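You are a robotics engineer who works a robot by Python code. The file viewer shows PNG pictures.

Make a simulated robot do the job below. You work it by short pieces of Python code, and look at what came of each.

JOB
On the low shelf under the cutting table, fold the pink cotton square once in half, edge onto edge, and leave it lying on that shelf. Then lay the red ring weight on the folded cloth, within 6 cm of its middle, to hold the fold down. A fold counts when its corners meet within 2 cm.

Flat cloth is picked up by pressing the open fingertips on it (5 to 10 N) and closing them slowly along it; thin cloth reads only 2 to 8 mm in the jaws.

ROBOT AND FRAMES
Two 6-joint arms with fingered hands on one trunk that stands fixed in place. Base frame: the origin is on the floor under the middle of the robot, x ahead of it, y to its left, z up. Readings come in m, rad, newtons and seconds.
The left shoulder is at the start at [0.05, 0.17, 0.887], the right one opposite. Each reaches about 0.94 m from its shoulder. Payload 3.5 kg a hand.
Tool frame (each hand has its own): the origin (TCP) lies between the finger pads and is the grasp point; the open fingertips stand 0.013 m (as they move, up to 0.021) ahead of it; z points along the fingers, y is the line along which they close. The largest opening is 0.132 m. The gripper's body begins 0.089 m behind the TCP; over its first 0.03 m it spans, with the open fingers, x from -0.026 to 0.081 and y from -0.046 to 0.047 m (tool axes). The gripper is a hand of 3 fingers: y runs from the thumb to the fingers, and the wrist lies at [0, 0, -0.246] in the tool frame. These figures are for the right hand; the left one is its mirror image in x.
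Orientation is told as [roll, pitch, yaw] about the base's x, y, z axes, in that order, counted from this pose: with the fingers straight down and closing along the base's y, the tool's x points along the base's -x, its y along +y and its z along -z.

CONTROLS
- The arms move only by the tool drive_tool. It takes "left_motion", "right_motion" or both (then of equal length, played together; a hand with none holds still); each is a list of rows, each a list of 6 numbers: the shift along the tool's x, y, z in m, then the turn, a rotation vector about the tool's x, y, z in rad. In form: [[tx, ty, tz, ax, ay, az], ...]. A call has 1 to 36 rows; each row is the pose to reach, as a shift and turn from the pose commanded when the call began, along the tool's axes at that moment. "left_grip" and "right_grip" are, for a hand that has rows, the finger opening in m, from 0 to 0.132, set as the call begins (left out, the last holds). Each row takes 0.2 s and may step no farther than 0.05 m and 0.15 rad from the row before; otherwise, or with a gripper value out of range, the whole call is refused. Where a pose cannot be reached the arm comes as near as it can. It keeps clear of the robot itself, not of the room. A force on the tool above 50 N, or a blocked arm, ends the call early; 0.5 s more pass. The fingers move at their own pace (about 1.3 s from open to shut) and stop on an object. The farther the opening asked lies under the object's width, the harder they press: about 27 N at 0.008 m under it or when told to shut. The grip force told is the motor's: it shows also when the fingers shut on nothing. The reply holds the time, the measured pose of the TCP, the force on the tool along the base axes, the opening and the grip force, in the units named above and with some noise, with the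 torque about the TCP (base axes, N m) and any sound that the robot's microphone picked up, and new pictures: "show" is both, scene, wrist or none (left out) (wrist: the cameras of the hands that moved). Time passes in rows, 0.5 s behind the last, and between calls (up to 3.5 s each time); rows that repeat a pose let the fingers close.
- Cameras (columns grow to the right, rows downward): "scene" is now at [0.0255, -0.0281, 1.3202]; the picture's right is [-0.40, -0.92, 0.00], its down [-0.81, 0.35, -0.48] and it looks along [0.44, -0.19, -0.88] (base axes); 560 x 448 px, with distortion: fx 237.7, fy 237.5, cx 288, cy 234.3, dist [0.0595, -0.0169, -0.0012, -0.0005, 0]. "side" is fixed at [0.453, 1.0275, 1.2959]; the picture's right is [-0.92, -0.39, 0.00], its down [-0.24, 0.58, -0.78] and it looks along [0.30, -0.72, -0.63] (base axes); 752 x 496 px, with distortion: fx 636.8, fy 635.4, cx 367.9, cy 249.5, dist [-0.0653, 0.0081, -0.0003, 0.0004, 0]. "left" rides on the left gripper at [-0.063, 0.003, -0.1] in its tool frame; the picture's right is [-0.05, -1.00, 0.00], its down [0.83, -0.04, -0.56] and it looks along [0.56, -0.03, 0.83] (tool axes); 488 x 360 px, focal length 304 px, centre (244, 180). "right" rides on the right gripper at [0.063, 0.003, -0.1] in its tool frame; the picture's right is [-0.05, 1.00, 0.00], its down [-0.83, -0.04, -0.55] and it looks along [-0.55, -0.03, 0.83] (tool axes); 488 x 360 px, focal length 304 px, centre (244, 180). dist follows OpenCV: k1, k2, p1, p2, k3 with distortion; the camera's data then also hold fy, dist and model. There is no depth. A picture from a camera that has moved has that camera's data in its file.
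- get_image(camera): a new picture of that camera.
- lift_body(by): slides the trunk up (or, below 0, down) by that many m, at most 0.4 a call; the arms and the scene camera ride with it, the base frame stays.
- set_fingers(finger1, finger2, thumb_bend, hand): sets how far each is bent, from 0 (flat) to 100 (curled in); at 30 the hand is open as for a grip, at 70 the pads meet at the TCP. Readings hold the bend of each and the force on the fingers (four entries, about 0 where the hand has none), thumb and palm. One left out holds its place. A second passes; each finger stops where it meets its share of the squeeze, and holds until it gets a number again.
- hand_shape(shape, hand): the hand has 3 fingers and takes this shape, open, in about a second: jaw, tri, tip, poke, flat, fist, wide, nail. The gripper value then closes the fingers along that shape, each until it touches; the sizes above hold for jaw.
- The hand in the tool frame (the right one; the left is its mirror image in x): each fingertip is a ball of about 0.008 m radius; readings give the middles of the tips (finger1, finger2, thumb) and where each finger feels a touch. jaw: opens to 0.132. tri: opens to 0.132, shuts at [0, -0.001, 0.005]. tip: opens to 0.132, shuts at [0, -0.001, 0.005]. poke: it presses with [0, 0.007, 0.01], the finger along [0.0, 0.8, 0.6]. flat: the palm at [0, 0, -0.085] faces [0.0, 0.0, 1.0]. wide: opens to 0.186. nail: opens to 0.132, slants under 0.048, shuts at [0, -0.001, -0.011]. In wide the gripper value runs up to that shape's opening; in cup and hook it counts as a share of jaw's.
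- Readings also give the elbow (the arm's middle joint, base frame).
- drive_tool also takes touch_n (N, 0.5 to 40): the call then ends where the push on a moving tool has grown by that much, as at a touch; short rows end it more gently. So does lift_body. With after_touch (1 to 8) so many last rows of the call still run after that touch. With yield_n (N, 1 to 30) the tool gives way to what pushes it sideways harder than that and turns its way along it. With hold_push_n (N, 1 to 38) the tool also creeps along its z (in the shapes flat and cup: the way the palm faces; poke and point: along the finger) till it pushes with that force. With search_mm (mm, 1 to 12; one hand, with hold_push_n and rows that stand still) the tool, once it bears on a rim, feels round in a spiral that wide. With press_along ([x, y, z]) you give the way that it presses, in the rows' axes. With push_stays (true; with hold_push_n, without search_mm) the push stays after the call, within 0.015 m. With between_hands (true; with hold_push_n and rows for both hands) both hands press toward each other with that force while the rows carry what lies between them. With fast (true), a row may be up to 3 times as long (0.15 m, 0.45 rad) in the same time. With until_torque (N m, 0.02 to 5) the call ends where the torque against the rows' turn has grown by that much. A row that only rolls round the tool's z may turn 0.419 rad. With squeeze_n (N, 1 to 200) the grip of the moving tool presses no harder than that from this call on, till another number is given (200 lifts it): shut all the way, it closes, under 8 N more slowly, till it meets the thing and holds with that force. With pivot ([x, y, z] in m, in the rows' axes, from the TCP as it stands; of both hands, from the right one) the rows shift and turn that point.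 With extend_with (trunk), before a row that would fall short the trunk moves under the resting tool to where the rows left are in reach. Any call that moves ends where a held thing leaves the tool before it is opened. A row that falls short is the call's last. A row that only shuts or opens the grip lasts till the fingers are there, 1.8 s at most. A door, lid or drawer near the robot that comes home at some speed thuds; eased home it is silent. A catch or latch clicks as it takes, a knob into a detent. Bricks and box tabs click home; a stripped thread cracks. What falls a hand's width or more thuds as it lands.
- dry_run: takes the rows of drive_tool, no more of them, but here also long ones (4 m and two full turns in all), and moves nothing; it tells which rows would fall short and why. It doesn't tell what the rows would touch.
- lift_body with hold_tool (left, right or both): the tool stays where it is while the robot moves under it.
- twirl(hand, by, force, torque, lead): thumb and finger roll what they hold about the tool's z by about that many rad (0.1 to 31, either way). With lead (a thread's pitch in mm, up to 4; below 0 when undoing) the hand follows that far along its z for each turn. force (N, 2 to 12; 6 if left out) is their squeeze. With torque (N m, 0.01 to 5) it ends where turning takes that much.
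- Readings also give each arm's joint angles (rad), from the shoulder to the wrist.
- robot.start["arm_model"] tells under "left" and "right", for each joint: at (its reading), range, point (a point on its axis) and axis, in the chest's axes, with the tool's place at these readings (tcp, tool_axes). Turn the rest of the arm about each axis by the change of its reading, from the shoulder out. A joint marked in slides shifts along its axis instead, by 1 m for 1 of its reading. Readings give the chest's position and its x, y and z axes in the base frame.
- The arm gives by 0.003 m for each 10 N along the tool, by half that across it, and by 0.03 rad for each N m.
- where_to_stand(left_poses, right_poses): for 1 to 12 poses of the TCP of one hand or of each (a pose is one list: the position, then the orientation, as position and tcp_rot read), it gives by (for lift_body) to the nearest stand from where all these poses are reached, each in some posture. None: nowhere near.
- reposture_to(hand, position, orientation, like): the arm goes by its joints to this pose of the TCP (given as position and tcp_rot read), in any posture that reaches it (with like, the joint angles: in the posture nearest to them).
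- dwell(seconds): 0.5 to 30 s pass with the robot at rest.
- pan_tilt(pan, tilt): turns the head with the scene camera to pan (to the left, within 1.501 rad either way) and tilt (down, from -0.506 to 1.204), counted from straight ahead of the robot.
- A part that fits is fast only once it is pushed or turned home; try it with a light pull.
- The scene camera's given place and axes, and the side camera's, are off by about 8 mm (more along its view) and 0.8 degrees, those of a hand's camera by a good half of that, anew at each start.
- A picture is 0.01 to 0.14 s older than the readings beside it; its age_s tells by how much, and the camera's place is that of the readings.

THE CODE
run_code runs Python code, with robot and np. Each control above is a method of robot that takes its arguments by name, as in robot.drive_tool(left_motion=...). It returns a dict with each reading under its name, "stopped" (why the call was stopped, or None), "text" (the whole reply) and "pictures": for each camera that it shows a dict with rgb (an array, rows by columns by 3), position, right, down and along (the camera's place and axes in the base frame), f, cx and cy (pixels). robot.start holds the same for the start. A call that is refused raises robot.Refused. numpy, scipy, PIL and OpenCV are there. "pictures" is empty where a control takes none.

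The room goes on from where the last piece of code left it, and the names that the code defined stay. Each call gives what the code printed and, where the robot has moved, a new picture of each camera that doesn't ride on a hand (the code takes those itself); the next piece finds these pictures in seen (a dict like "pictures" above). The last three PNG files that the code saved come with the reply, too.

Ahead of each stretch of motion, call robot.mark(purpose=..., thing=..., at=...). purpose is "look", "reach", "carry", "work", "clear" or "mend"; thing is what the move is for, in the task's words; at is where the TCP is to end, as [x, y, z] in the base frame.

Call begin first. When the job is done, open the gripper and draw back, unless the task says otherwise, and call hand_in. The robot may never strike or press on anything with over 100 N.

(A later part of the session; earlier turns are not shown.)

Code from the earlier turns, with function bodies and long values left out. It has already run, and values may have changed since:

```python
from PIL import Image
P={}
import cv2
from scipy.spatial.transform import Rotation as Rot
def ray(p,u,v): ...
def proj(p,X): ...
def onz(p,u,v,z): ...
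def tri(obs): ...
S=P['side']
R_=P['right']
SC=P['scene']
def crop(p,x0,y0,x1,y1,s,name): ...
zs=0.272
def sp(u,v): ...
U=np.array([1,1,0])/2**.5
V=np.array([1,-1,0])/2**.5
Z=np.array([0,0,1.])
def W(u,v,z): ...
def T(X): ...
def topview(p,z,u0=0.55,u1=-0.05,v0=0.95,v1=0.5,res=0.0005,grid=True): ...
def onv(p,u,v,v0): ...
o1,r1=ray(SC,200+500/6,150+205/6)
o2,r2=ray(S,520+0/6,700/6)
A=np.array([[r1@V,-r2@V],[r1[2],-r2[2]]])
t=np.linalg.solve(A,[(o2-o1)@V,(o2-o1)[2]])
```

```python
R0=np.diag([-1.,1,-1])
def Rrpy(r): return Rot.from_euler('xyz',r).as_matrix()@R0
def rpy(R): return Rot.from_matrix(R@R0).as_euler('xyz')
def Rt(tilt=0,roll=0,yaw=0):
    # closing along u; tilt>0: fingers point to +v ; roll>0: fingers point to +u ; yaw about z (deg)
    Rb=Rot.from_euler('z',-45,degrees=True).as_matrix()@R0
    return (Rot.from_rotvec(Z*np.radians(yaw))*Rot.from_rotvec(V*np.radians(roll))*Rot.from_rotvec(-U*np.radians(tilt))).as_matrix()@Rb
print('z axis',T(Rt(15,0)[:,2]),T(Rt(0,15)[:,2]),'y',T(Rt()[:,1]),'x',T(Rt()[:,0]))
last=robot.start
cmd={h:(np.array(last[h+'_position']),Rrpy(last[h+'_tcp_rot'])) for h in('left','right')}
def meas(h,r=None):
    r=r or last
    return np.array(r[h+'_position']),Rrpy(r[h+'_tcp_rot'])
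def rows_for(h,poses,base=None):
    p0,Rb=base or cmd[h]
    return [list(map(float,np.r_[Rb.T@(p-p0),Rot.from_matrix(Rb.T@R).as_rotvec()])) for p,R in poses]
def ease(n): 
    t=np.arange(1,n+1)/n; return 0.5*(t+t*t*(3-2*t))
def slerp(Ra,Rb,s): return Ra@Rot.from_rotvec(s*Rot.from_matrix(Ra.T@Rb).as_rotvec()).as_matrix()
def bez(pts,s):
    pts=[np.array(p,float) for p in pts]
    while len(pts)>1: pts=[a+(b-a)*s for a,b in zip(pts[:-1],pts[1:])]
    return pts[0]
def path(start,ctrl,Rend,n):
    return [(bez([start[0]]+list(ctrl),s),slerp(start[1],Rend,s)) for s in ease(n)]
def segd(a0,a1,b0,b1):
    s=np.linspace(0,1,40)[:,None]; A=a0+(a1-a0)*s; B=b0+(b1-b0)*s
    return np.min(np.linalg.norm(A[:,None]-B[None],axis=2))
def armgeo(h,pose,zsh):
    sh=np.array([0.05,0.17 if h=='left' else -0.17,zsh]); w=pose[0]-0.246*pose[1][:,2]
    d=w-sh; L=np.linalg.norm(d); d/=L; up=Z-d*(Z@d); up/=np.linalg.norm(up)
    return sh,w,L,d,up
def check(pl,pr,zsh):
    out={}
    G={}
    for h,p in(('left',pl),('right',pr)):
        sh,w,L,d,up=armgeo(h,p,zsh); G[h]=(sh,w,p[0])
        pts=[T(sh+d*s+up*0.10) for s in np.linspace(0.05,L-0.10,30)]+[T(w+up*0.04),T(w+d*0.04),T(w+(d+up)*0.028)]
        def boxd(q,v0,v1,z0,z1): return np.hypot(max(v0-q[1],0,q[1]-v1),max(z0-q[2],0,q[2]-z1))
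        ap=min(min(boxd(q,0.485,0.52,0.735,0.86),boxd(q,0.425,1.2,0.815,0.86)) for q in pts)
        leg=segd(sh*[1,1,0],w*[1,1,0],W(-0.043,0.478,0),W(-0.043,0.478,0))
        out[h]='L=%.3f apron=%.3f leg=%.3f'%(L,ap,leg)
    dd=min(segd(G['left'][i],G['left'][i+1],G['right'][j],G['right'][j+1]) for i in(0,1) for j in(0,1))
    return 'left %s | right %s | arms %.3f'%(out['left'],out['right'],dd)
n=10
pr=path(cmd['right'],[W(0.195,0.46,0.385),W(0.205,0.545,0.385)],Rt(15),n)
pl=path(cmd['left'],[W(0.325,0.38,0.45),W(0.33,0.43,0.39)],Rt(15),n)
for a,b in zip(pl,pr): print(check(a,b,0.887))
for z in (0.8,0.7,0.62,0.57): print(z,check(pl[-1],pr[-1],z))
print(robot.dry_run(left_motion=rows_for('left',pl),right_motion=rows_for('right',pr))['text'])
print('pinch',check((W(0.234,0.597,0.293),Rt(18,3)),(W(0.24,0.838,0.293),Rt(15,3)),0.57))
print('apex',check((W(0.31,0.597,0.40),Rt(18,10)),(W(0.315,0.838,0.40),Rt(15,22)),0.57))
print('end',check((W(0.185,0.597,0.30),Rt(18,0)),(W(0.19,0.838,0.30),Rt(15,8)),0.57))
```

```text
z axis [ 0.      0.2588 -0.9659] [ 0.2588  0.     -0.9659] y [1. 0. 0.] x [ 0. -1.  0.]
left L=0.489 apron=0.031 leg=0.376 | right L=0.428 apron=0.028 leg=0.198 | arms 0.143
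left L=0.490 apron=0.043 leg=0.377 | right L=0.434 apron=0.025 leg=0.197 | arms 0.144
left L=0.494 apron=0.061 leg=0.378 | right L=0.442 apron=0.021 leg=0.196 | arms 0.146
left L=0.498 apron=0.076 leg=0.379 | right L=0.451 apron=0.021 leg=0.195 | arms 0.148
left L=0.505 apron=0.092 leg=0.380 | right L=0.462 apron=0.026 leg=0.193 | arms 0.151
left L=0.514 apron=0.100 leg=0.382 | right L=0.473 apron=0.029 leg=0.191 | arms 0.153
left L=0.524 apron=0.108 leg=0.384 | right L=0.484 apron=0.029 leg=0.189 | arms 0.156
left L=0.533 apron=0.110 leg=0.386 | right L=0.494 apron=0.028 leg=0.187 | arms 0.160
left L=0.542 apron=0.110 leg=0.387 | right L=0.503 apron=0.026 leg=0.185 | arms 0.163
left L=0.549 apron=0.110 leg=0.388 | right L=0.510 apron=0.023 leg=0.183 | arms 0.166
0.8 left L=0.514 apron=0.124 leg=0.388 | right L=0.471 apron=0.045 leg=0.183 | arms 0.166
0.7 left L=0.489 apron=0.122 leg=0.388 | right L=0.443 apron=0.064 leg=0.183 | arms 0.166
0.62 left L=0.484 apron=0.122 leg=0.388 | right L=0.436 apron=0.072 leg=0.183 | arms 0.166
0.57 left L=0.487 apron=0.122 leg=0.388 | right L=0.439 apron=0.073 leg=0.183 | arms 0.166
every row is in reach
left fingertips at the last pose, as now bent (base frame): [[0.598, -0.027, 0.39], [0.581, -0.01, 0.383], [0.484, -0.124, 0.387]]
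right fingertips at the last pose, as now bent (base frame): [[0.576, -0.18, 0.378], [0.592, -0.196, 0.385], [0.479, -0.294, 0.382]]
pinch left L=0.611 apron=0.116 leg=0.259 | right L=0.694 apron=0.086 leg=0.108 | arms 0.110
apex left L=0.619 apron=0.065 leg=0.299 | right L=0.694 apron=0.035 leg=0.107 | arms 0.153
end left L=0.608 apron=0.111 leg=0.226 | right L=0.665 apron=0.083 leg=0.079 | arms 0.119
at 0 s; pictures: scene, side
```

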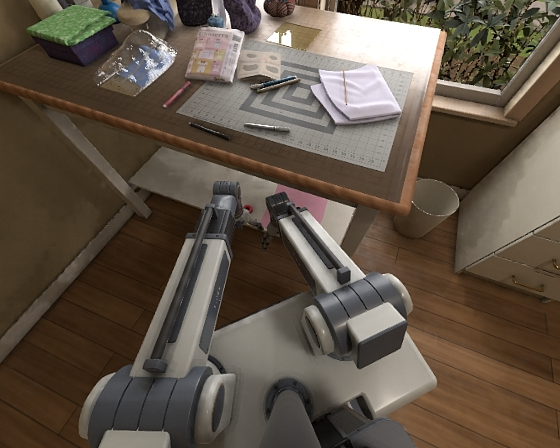

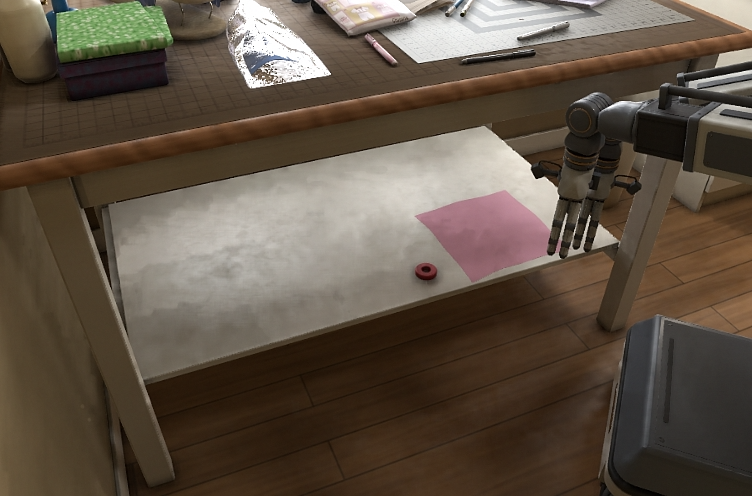

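```python
def show(r,hands=('left','right')):
    global last
    last=r
    print('t',r.get('time_s'),'stopped',r['stopped'],'chest',r.get('chest position'))
    for h in hands:
        p,R=meas(h,r)
        print(h,'uvz',T(p),'cmd err',T(p-cmd[h][0]),'roterr',T(Rot.from_matrix(R@cmd[h][1].T).as_rotvec()),'F',T(r[h+'_wrist_force']),'Tq',T(r[h+'_ft_torque']),'w',r[h+'_gripper_width'],'gf',r[h+'_gripper_force'],'ff',r[h+'_finger forces'])
        print('    tips',[list(np.round(T(p+R@np.array(t)),4)) for t in r[h+'_fingertips']].__str__().replace('np.float64',''), 'tool',r[h+'_fingertips'])
def drive(pl=None,pr=None,**kw):
    a={}
    if pl: a['left_motion']=rows_for('left',pl)
    if pr: a['right_motion']=rows_for('right',pr)
    r=robot.drive_tool(**a,**kw)
    for h,p in(('left',pl),('right',pr)):
        if p: cmd[h]=p[-1] if not r['stopped'] else meas(h,r)
    return r
def pics(cams=('left','right','side')):
    return {c:robot.get_image(camera=c)['pictures'][c] for c in cams}
def big(p,name,s=2): 
    h,w=p['rgb'].shape[:2]; Image.fromarray(p['rgb']).resize((w*s,h*s),Image.LANCZOS).save(name)
n=9
pr=path(cmd['right'],[W(0.195,0.45,0.37),W(0.21,0.535,0.37)],Rt(15),n)
pl=path(cmd['left'],[W(0.325,0.38,0.45),W(0.33,0.44,0.39)],Rt(18),n)
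for a,b in zip(pl,pr): print(check(a,b,0.887))
print(check(pl[-1],pr[-1],0.61))
robot.mark(purpose='reach',thing='pink cotton square',at=list(map(float,pr[-1][0])))
r=drive(pl,pr,left_grip=0.07,right_grip=0.07); show(r)
if not r['stopped']:
    r=robot.lift_body(by=-0.315,hold_tool='both'); show(r); print(r['text'])
P1=pics(); big(P1['left'],'l.png'); big(P1['right'],'r.png')
```

```text
left L=0.488 apron=0.033 leg=0.376 | right L=0.429 apron=0.029 leg=0.199 | arms 0.142
left L=0.489 apron=0.048 leg=0.377 | right L=0.436 apron=0.026 leg=0.199 | arms 0.143
left L=0.492 apron=0.069 leg=0.378 | right L=0.446 apron=0.025 leg=0.198 | arms 0.144
left L=0.498 apron=0.086 leg=0.380 | right L=0.457 apron=0.033 leg=0.198 | arms 0.144
left L=0.507 apron=0.102 leg=0.381 | right L=0.471 apron=0.039 leg=0.197 | arms 0.144
left L=0.517 apron=0.109 leg=0.384 | right L=0.484 apron=0.041 leg=0.195 | arms 0.145
left L=0.529 apron=0.114 leg=0.386 | right L=0.496 apron=0.040 leg=0.193 | arms 0.146
left L=0.540 apron=0.113 leg=0.388 | right L=0.507 apron=0.038 leg=0.191 | arms 0.147
left L=0.549 apron=0.113 leg=0.389 | right L=0.514 apron=0.035 leg=0.189 | arms 0.148
left L=0.482 apron=0.126 leg=0.389 | right L=0.432 apron=0.088 leg=0.189 | arms 0.148
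t 2.9 stopped None chest [0.0007, -0.0004, 0.8862]
left uvz [0.3294 0.439  0.3905] cmd err [-0.0006 -0.001   0.0005] roterr [ 0.0022 -0.      0.0014] F [ 0.7071 -0.4243 -0.2   ] Tq [ 0.0424 -0.0141 -0.03  ] w 0.0712 gf 0.1 ff [0.1, 0.0, 0.1, 0.0, 0.1, 0.0]
    tips [[(0.372), (0.4516), (0.3889)], [(0.3722), (0.4299), (0.3801)], [(0.2856), (0.4402), (0.3858)]] tool [[-0.0116, 0.0426, 0.0054], [0.0118, 0.0428, 0.0071], [0.0003, -0.0438, 0.0048]]
right uvz [0.2114 0.5333 0.3721] cmd err [ 0.0014 -0.0017  0.0021] roterr [0.0008 0.001  0.0067] F [0.4243 0.     0.1   ] Tq [ 0.0141 -0.0424  0.04  ] w 0.0697 gf 0.1 ff [0.0, 0.0, 0.0, 0.0, 0.0, 0.0]
    tips [[(0.2544), (0.5227), (0.364)], [(0.2552), (0.5457), (0.371)], [(0.1677), (0.5346), (0.3684)]] tool [[0.0121, 0.043, 0.0052], [-0.012, 0.0437, 0.0044], [0.0, -0.0437, 0.0038]]
t 8.4 stopped None chest [0.0003, -0.0006, 0.5705]
left uvz [0.3304 0.4397 0.3901] cmd err [ 0.0004 -0.0003  0.0001] roterr [ 0.0012 -0.      0.0014] F [ 0.1414 -0.1414  0.5   ] Tq [-0.0283 -0.0141 -0.02  ] w 0.0712 gf 0.1 ff [0.1, 0.0, 0.1, 0.1, 0.1, 0.0]
    tips [[(0.373), (0.4523), (0.3885)], [(0.3731), (0.4306), (0.3797)], [(0.2866), (0.4409), (0.3854)]] tool [[-0.0116, 0.0426, 0.0054], [0.0118, 0.0428, 0.0071], [0.0003, -0.0438, 0.0048]]
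right uvz [0.2104 0.5332 0.3721] cmd err [ 0.0004 -0.0018  0.0021] roterr [0.0008 0.001  0.0067] F [-0.4243  0.1414  0.2   ] Tq [-0.0141 -0.0283  0.03  ] w 0.0697 gf 0.1 ff [0.0, 0.0, 0.1, 0.0, 0.0, 0.0]
    tips [[(0.2534), (0.5225), (0.364)], [(0.2542), (0.5456), (0.371)], [(0.1667), (0.5344), (0.3684)]] tool [[0.0121, 0.043, 0.0052], [-0.012, 0.0437, 0.0044], [0.0, -0.0437, 0.0038]]
time_s: 8.4
left_position: [0.5445, -0.0773, 0.3901]
left_tcp_rot: [0.0, -0.313, -0.784]
left_wrist_force: [0.0, 0.2, 0.5]
left_ft_torque: [-0.03, -0.01, -0.02]
left_gripper_width: 0.0712
left_gripper_force: 0.1
left_shape: jaw
left_bend: [49.0, 49.0, 49.0]
left_finger forces: [0.1, 0.0, 0.1, 0.1, 0.1, 0.0]
left_fingertips: [[-0.0116, 0.0426, 0.0054], [0.0118, 0.0428, 0.0071], [0.0003, -0.0438, 0.0048]]
left_joint angles: [-0.415, 1.684, 0.0, 0.063, 0.113, -1.391, 1.199]
left_elbow: [0.3987, 0.0156, 0.6149]
right_position: [0.5258, -0.2282, 0.3721]
right_tcp_rot: [0.001, -0.261, -0.779]
right_wrist_force: [-0.2, -0.4, 0.2]
right_ft_torque: [-0.03, 0.01, 0.03]
right_gripper_width: 0.0697
right_gripper_force: 0.1
right_shape: jaw
right_bend: [49.0, 49.0, 49.0]
right_finger forces: [0.0, 0.0, 0.1, 0.0, 0.0, 0.0]
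right_fingertips: [[0.0121, 0.043, 0.0052], [-0.012, 0.0437, 0.0044], [0.0, -0.0437, 0.0038]]
right_joint angles: [0.031, 1.663, 0.0, 0.012, -0.178, -1.47, -0.82]
right_elbow: [0.3787, -0.1814, 0.6007]
trunk travel left (down, up): [-0.057, 0.653]
chest position: [0.0003, -0.0006, 0.5705]
chest axes: [[1.0, 0.0, -0.0008], [0.0, 1.0, 0.0003], [0.0008, -0.0003, 1.0]]
head pan, tilt: [-0.407, 1.068]
at 8 s; pictures: scene, side, l.png, r.png
```

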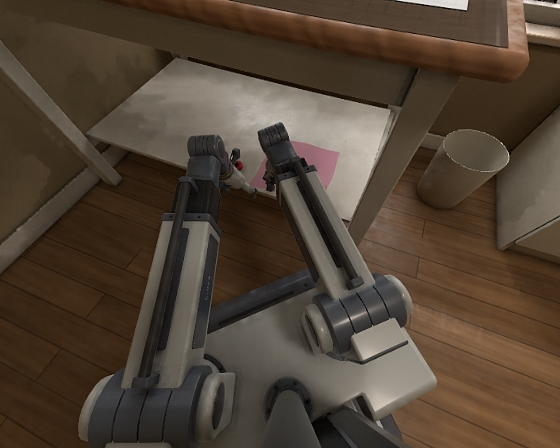

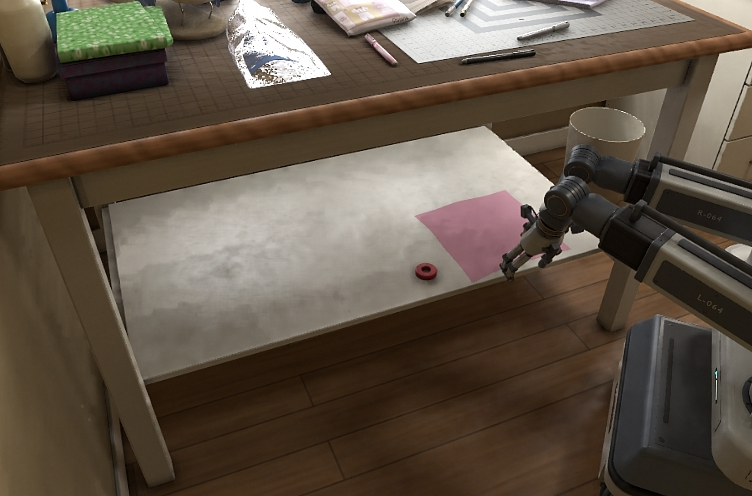

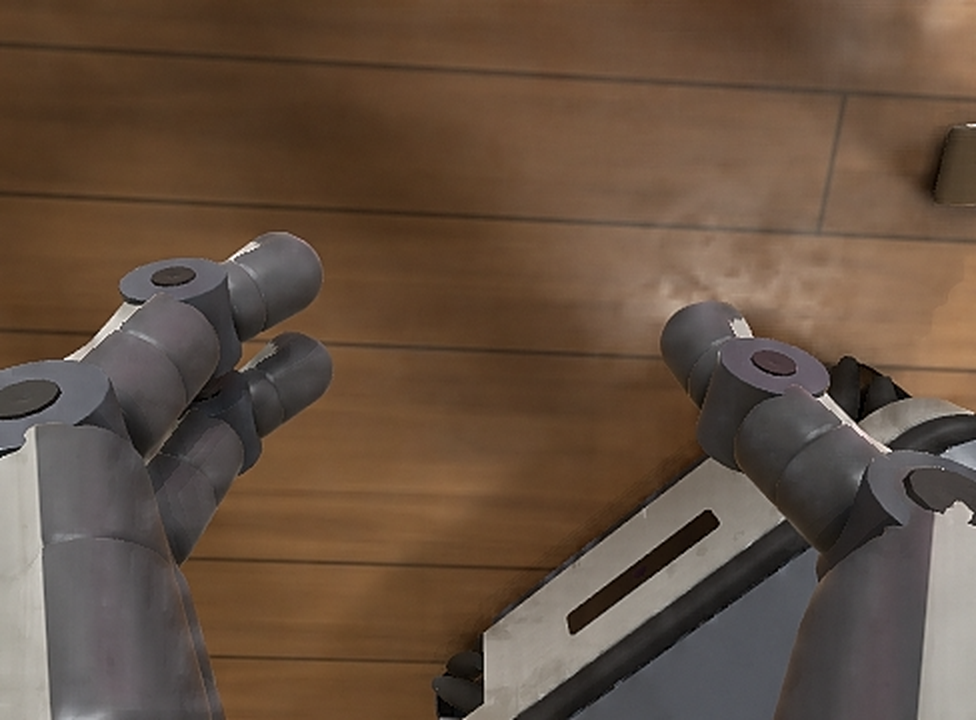

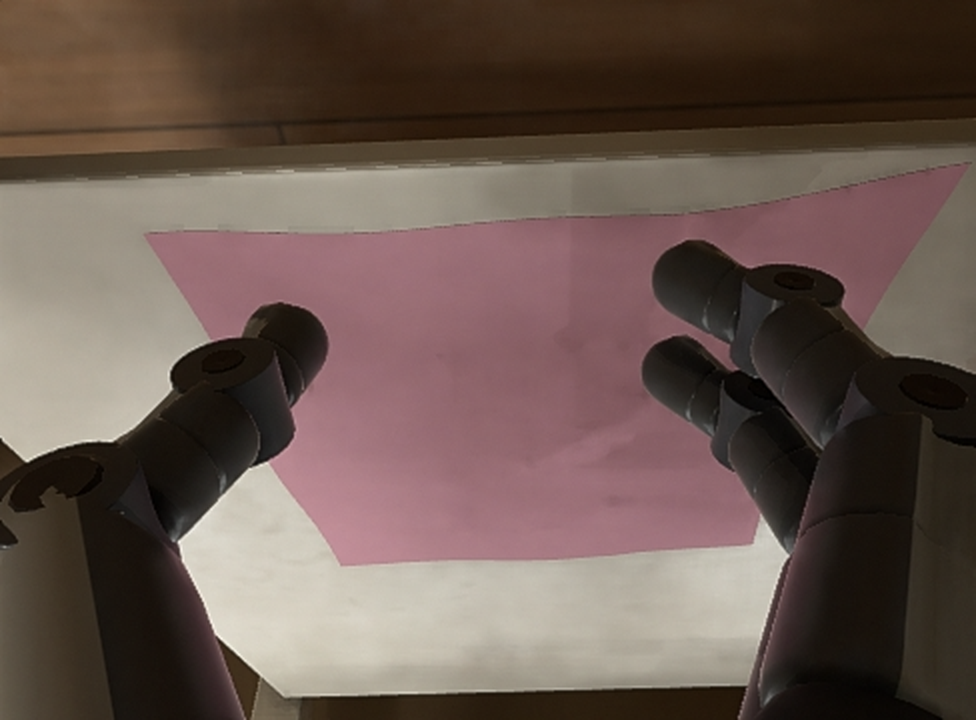

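```python
R1=P1['right']; L1=P1['left']
def h2(u,v): return (u+0.5)/2-0.5,(v+0.5)/2-0.5
c1=dict(NR=h2(144,234),NL=h2(971,162),FR=h2(342,566),FL=h2(753,544))
print('NL',[T(x) if i==0 else x for i,x in enumerate(tri([(R1,*c1['NL']),(R_,*h2(564,463)),(S,*sp(414,664))]))])
print('NR',[T(x) if i==0 else x for i,x in enumerate(tri([(R1,*c1['NR']),(R_,*h2(146,190))]))])
print('FL',[T(x) if i==0 else x for i,x in enumerate(tri([(R1,*c1['FL']),(R_,*h2(329,655)),(S,*sp(122,330))]))])
print('FR',[T(x) if i==0 else x for i,x in enumerate(tri([(R1,*c1['FR']),(S,*sp(577,199))]))])
for z in (0.268,0.272,0.276):
    print(z,{k:T(onz(R1,*v,z))[:2] for k,v in c1.items()})
def overlay_tips(p,h,r,name,s=3):
    pos,R=meas(h,r); H,Wd=p['rgb'].shape[:2]
    im=cv2.resize(np.clip(255*(p['rgb']/255.)**0.7,0,255).astype(np.uint8),(Wd*s,H*s),interpolation=cv2.INTER_CUBIC)
    for t in r[h+'_fingertips']:
        X=pos+R@np.array(t); uv=proj(p,X)[0]; d=np.linalg.norm(X-p['position'])
        cv2.circle(im,(int((uv[0]+.5)*s),int((uv[1]+.5)*s)),int(0.008*p['f']/d*s),(0,255,0),1); print(h,uv)
    Image.fromarray(im).save(name)
overlay_tips(R1,'right',last,'r.png'); overlay_tips(L1,'left',last,'l.png')
Image.fromarray(topview(R1,0.272)).save('tr.png')
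```

```text
NL [array([0.377 , 0.5623, 0.2695]), [0.0023023596768955443, 0.0025696463786761283, 0.0033275427994307934]]
NR [array([0.0875, 0.5737, 0.2742]), [0.0009615762870117763, 0.0009615762870118958]]
FL [array([0.3882, 0.8625, 0.2706]), [0.002517926172256692, 0.002198188289553641, 0.0019020975822290254]]
FR [array([0.0907, 0.8724, 0.2739]), [0.0004409231537228902, 0.0004409231537230442]]
0.268 {'NR': array([0.0828, 0.5793]), 'NL': array([0.3774, 0.5654]), 'FR': array([0.0872, 0.8854]), 'FL': array([0.3885, 0.8699])}
0.272 {'NR': array([0.0857, 0.5764]), 'NL': array([0.3739, 0.5628]), 'FR': array([0.09 , 0.876]), 'FL': array([0.3848, 0.8608])}
0.276 {'NR': array([0.0885, 0.5736]), 'NL': array([0.3704, 0.5603]), 'FR': array([0.0927, 0.8665]), 'FL': array([0.381 , 0.8517])}
right [351.3825 129.7401]
right [345.4498 182.9811]
right [133.6942 168.8904]
left [130.1801 132.4684]
left [139.5477 180.9552]
left [347.7954 169.7121]
at 8 s; pictures: r.png, l.png, tr.png
```

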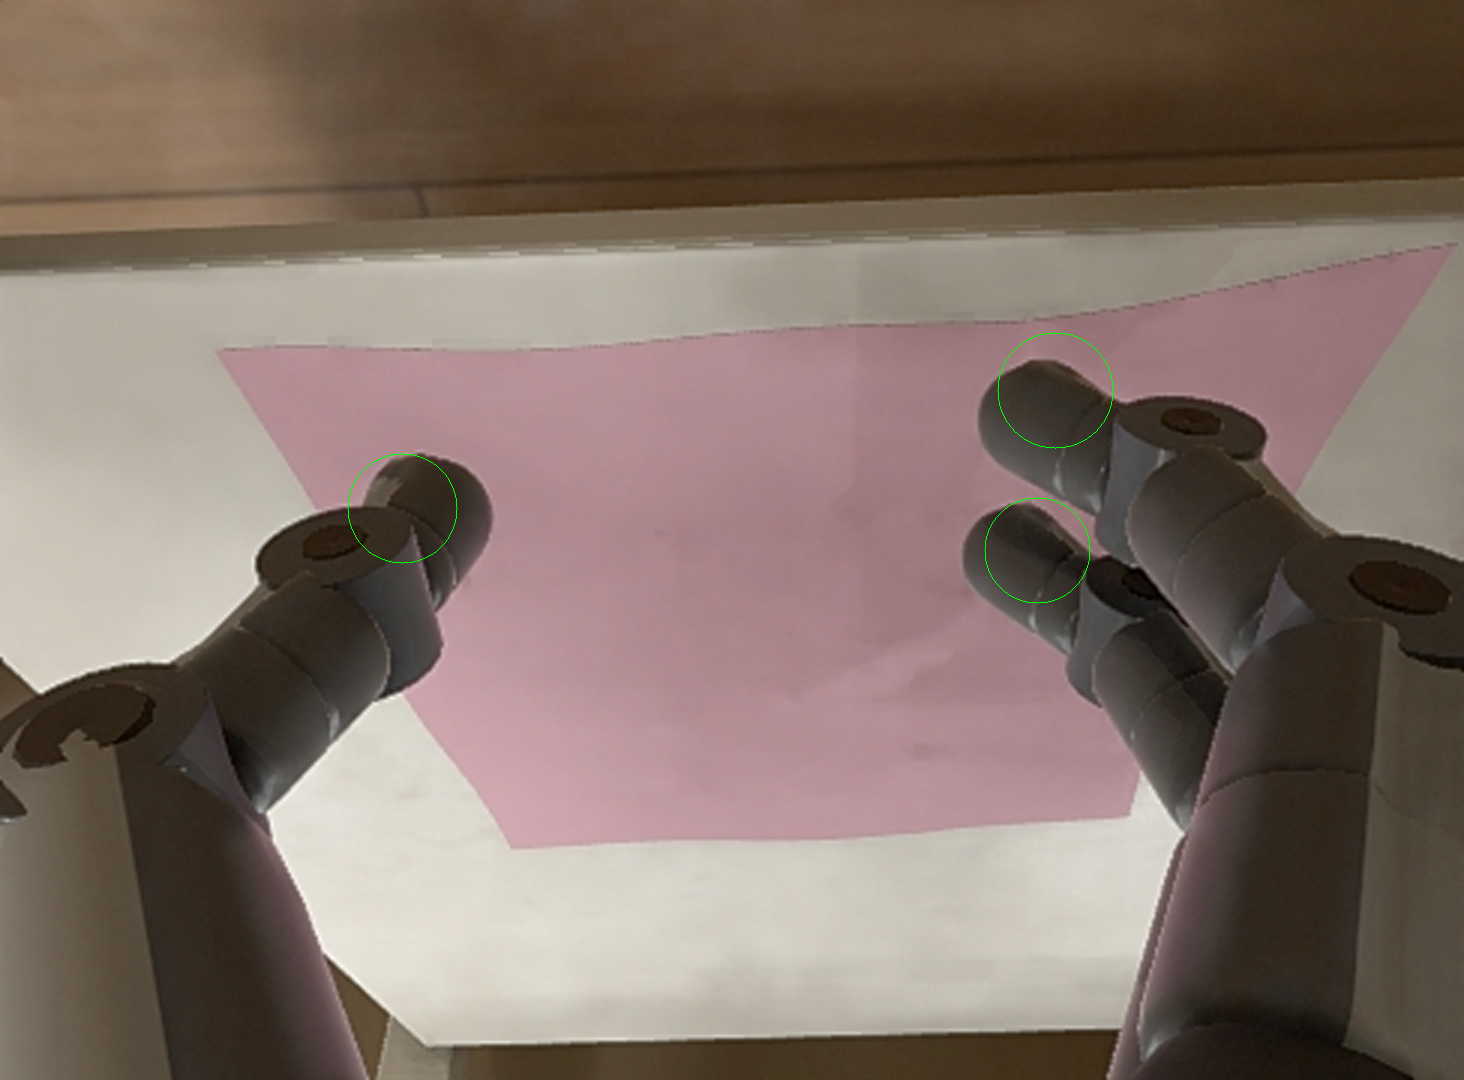

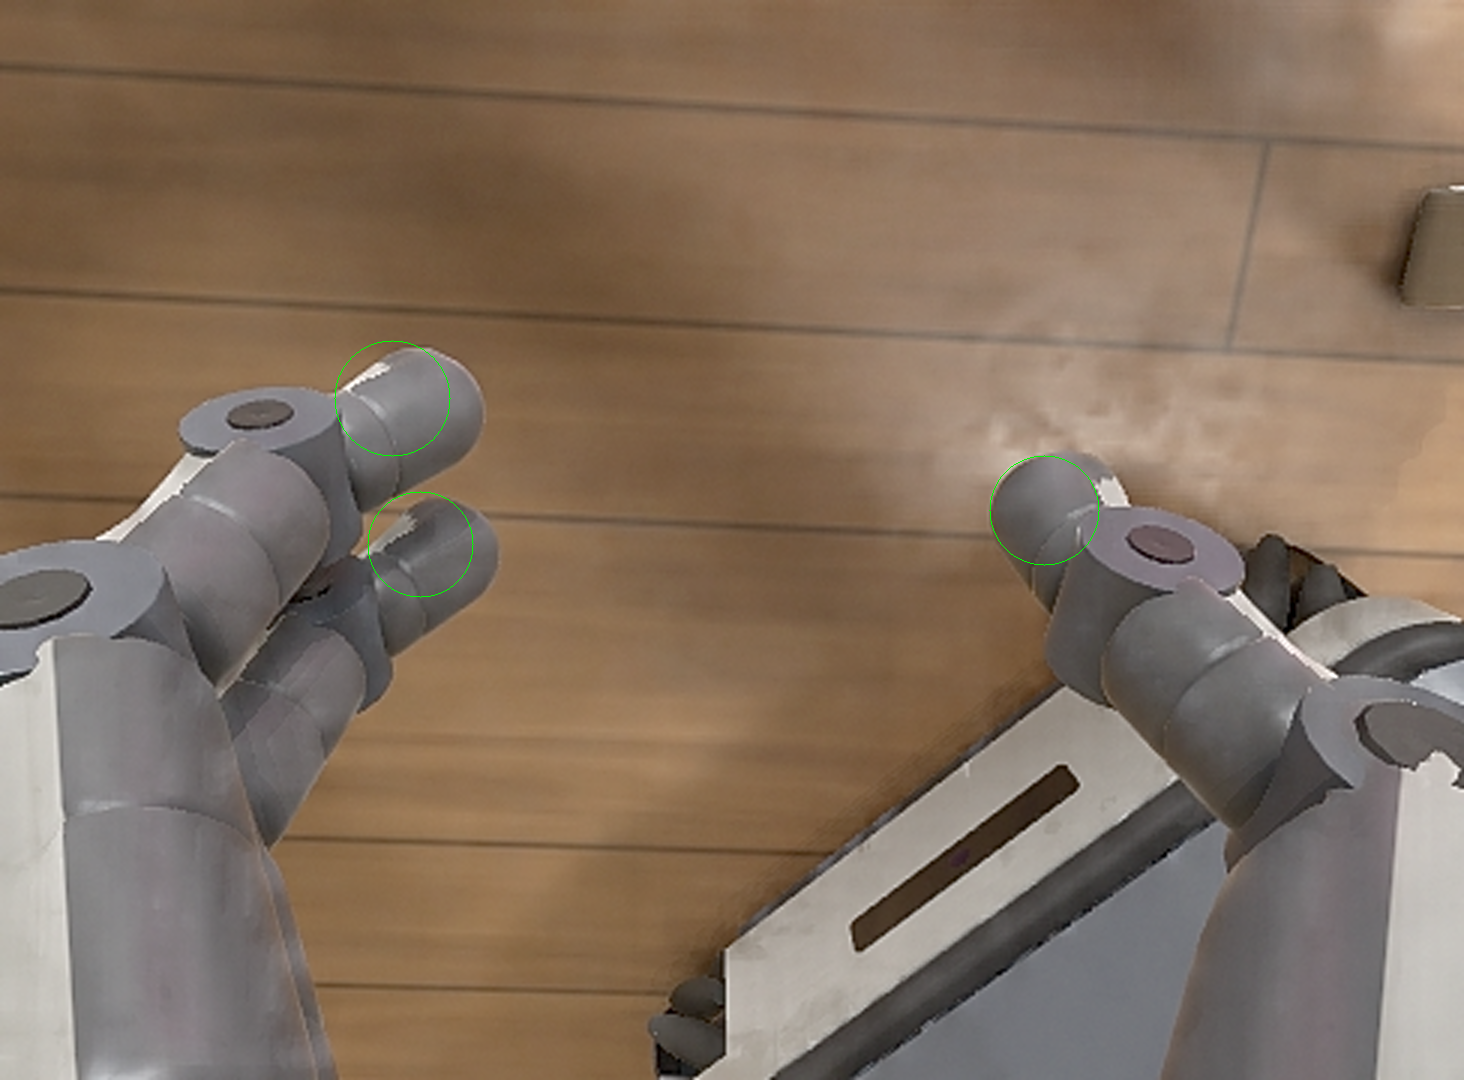

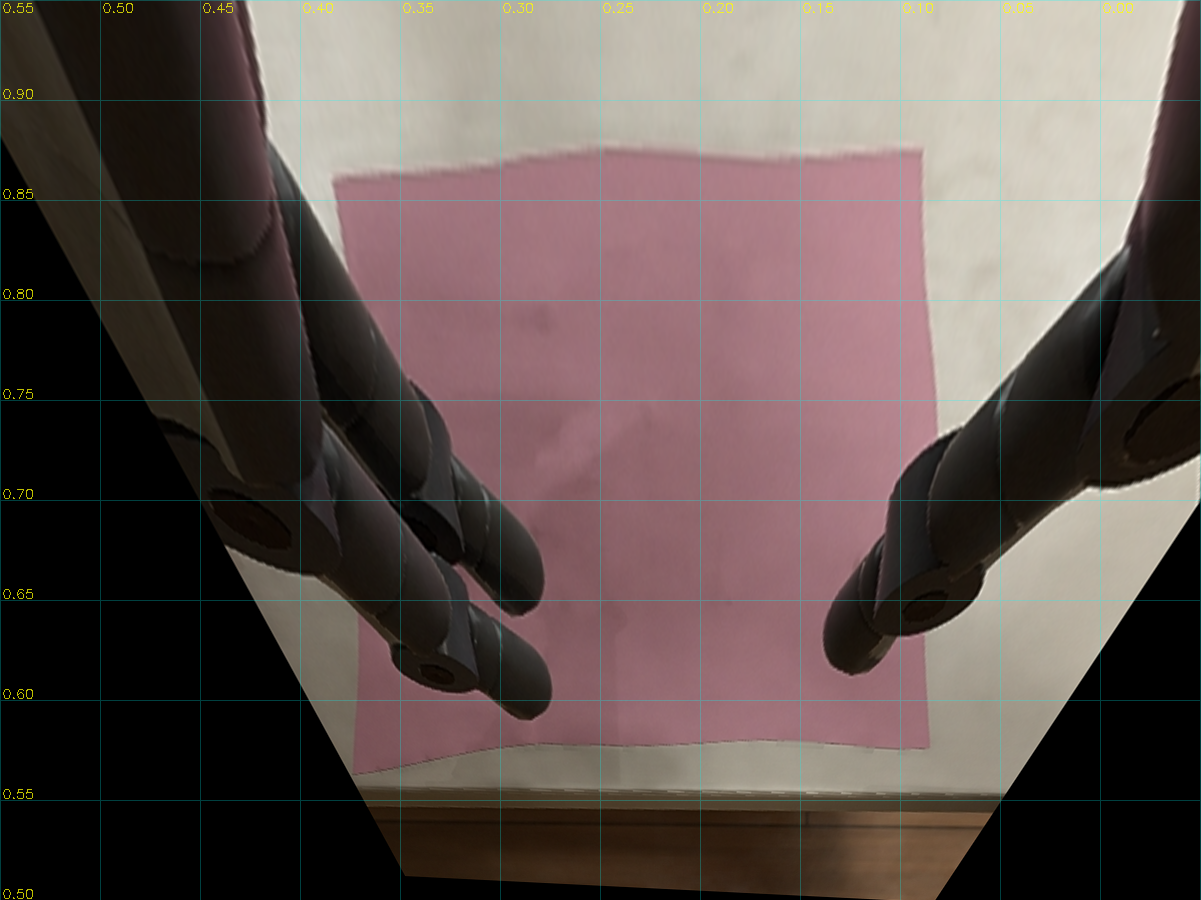

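```python
ZSH=0.571
n=12
pr=path(cmd['right'],[W(0.225,0.76,0.365),W(0.238,0.838,0.305)],Rt(15.5,2.8),n)
pl=path(cmd['left'],[W(0.325,0.50,0.38),W(0.29,0.59,0.36),W(0.232,0.601,0.305)],Rt(18,3.2),n)
for a,b in zip(pl,pr): print(check(a,b,ZSH))
d=robot.dry_run(left_motion=rows_for('left',pl),right_motion=rows_for('right',pr)); print(d['text'])
```

```text
left L=0.492 apron=0.120 leg=0.384 | right L=0.451 apron=0.081 leg=0.181 | arms 0.154
left L=0.504 apron=0.113 leg=0.377 | right L=0.474 apron=0.058 leg=0.170 | arms 0.162
left L=0.517 apron=0.105 leg=0.368 | right L=0.501 apron=0.041 leg=0.159 | arms 0.170
left L=0.533 apron=0.101 leg=0.357 | right L=0.530 apron=0.041 leg=0.149 | arms 0.172
left L=0.549 apron=0.100 leg=0.345 | right L=0.559 apron=0.046 leg=0.139 | arms 0.169
left L=0.566 apron=0.100 leg=0.331 | right L=0.588 apron=0.051 leg=0.131 | arms 0.162
left L=0.580 apron=0.106 leg=0.316 | right L=0.614 apron=0.057 leg=0.124 | arms 0.153
left L=0.593 apron=0.104 leg=0.302 | right L=0.637 apron=0.063 leg=0.119 | arms 0.143
left L=0.602 apron=0.099 leg=0.288 | right L=0.656 apron=0.068 leg=0.115 | arms 0.132
left L=0.609 apron=0.099 leg=0.275 | right L=0.672 apron=0.073 leg=0.112 | arms 0.122
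left L=0.612 apron=0.102 leg=0.264 | right L=0.683 apron=0.076 leg=0.110 | arms 0.112
left L=0.614 apron=0.106 leg=0.256 | right L=0.691 apron=0.080 leg=0.108 | arms 0.106
every row is in reach
left fingertips at the last pose, as now bent (base frame): [[0.628, -0.239, 0.305], [0.612, -0.223, 0.298], [0.558, -0.293, 0.298]]
right fingertips at the last pose, as now bent (base frame): [[0.784, -0.385, 0.301], [0.801, -0.401, 0.307], [0.731, -0.455, 0.301]]
at 8 s; pictures: scene, side
```

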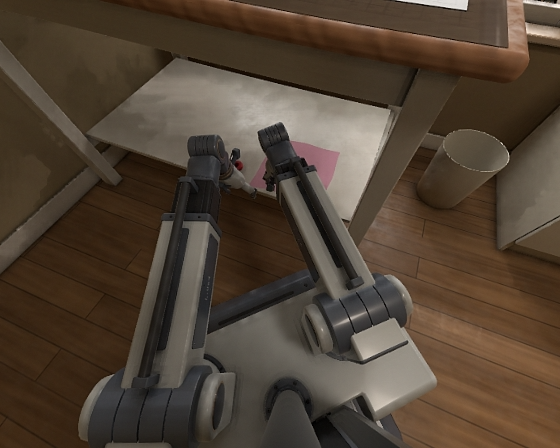

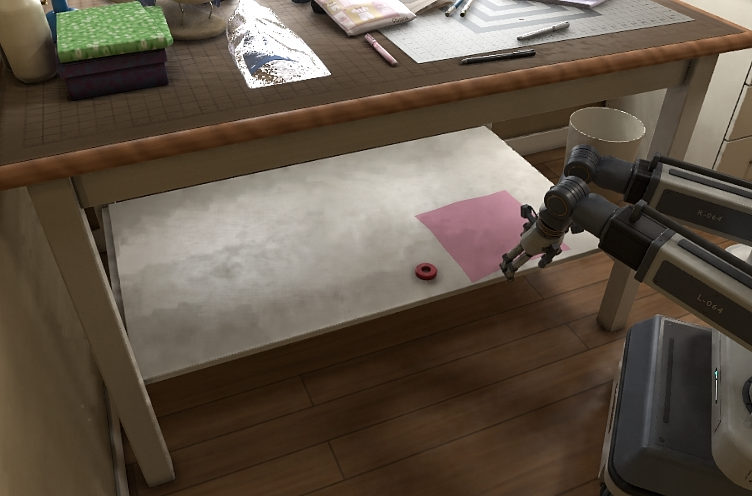

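```python
robot.mark(purpose='reach',thing='pink cotton square',at=list(map(float,pr[-1][0])))
r=drive(pl,pr); show(r)
P2=pics(); big(P2['left'],'l.png'); big(P2['right'],'r.png')
crop(P2['side'],390,110,650,310,5,'s.png')
```

```text
t 11.7 stopped None chest [0.0005, -0.0008, 0.5705]
left uvz [0.2309 0.6006 0.3043] cmd err [-0.0011 -0.0004 -0.0007] roterr [0.0026 0.0013 0.0009] F [-0.2828  0.2828 -0.1   ] Tq [ 0.0141 -0.0283  0.03  ] w 0.0712 gf 0.1 ff [0.1, 0.0, 0.1, 0.0, 0.0, 0.0]
    tips [[(0.2736), (0.6133), (0.3051)], [(0.2743), (0.5915), (0.2964)], [(0.1875), (0.6018), (0.2971)]] tool [[-0.0116, 0.0426, 0.0054], [0.0118, 0.0428, 0.0071], [0.0003, -0.0438, 0.0048]]
right uvz [0.2398 0.8364 0.3078] cmd err [ 0.0018 -0.0016  0.0028] roterr [ 0.0012 -0.0036  0.006 ] F [-0.1414  0.1414 -0.8   ] Tq [-0.0212 -0.0071  0.02  ] w 0.0697 gf 0.1 ff [0.0, 0.1, 0.1, 0.0, 0.0, 0.0]
    tips [[(0.283), (0.8259), (0.3015)], [(0.2836), (0.8489), (0.3087)], [(0.1963), (0.8377), (0.3022)]] tool [[0.0121, 0.043, 0.0052], [-0.012, 0.0437, 0.0044], [0.0, -0.0437, 0.0038]]
at 12 s; pictures: scene, side, l.png, r.png, s.png
```

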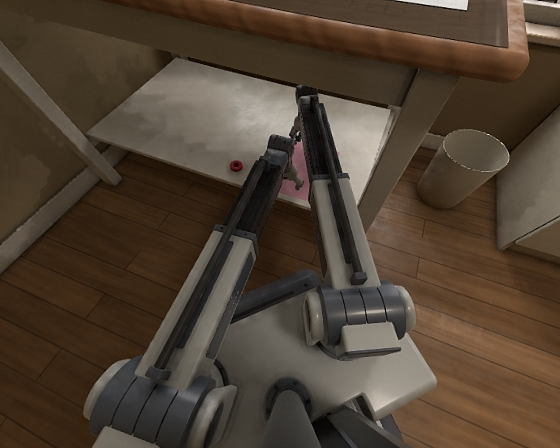

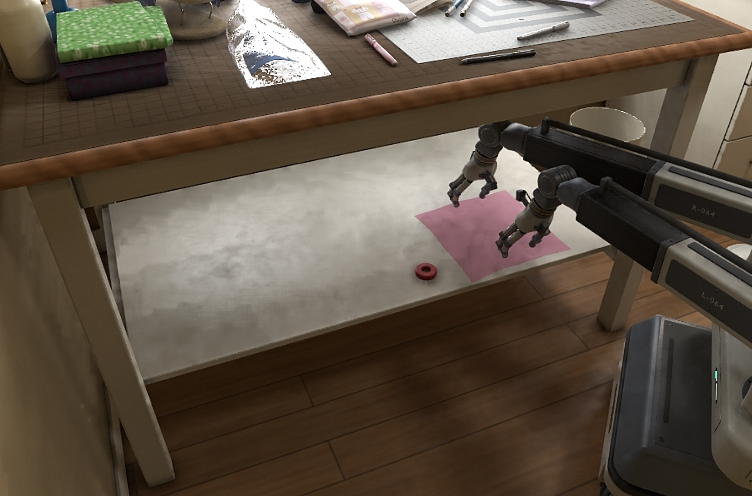

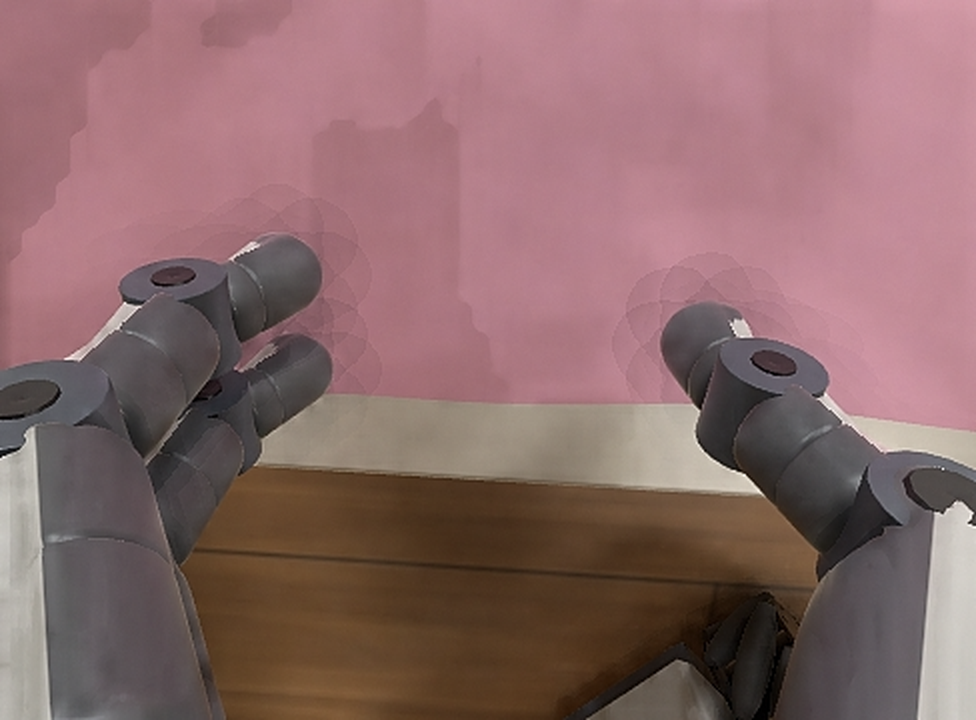

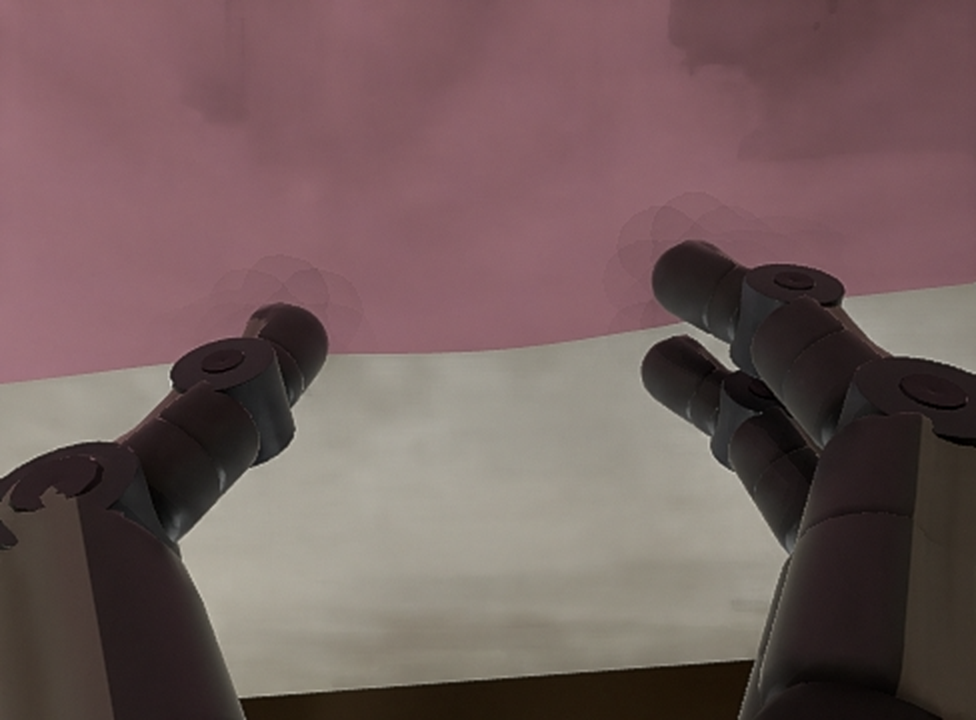

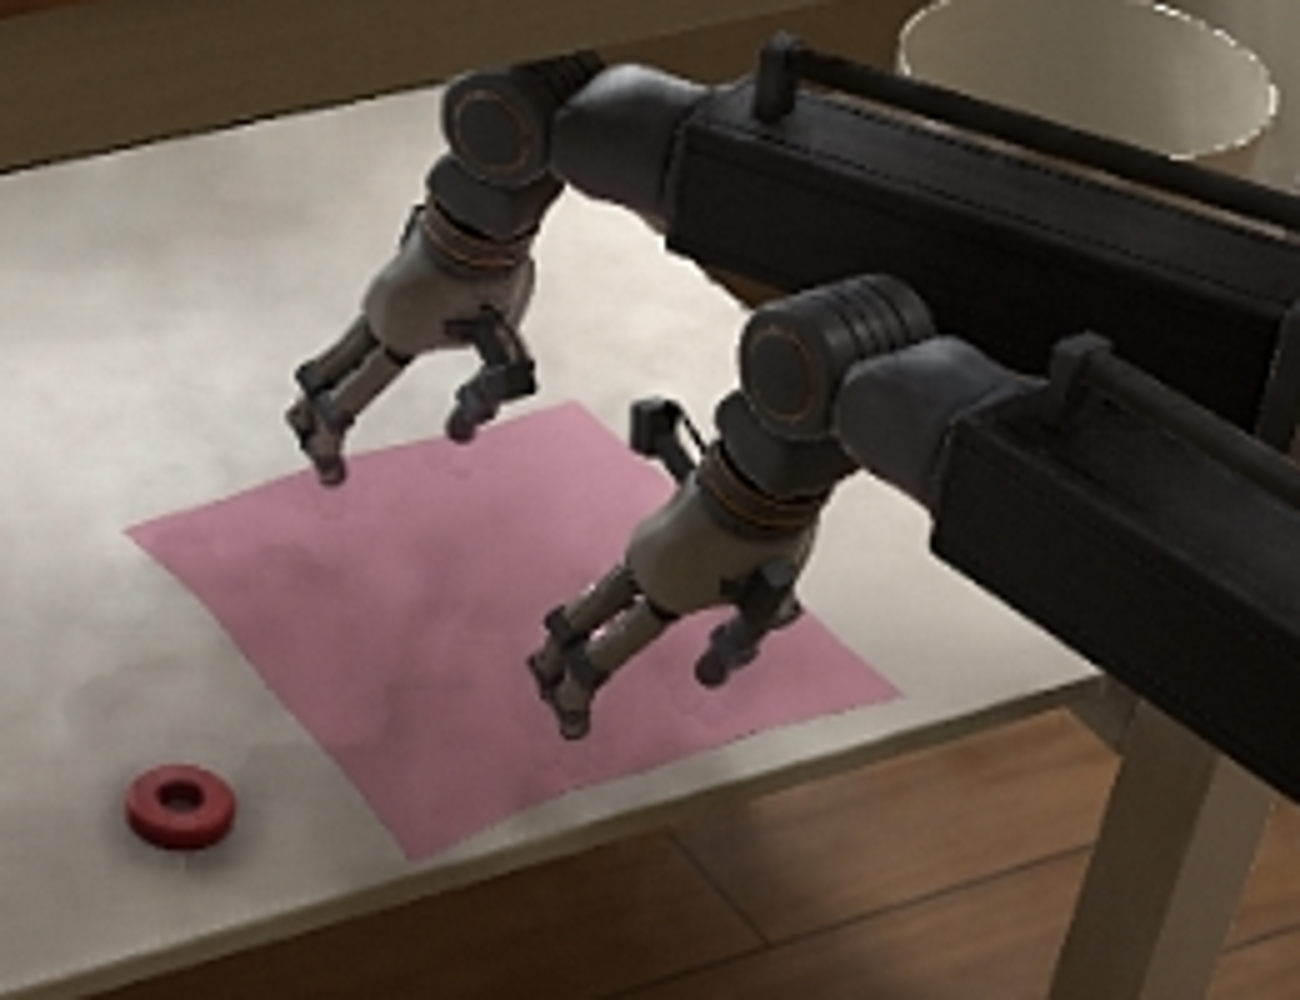

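```python
S2=P2['side']
def overlay_side(p,r,box,s,name,pts=()):
    x0,y0,x1,y1=box
    im=np.array(Image.fromarray(np.clip(255*(p['rgb']/255.)**0.75,0,255).astype(np.uint8)).crop(box).resize(((x1-x0)*s,(y1-y0)*s),Image.BICUBIC))
    f=lambda uv:(int((uv[0]-x0+.5)*s),int((uv[1]-y0+.5)*s))
    if r is not None:
      for h in('left','right'):
        pos,R=meas(h,r)
        for t in r[h+'_fingertips']:
            X=pos+R@np.array(t); uv=proj(p,X)[0]; d=np.linalg.norm(X-p['position'])
            cv2.circle(im,f(uv),int(0.008*p['f']/d*s),(0,255,0),1)
    for X in pts: cv2.drawMarker(im,f(proj(p,X)[0]),(0,0,255),cv2.MARKER_CROSS,10,1)
    Image.fromarray(im).save(name)
overlay_side(S2,last,(405,165,585,290),8,'s.png')
def sp2(u,v): return (390+(u+0.5)/5-0.5,110+(v+0.5)/5-0.5)
for n_,uv in dict(NL=(414,864),FL=(122,530),FR=(577,399),NR=(904,694)).items(): print(n_,T(onz(S2,*sp2(*uv),0.272)))
a=topview(P2['left'],0.272,0.4,0.05,0.72,0.52); b=topview(P2['right'],0.272,0.4,0.05,0.93,0.75)
Image.fromarray(np.vstack([b,a])).save('t.png')
```

```text
NL [0.3792 0.5555 0.272 ]
FL [0.3906 0.8578 0.272 ]
FR [0.0884 0.8752 0.272 ]
NR [0.0785 0.5737 0.272 ]
at 12 s; pictures: s.png, t.png
```

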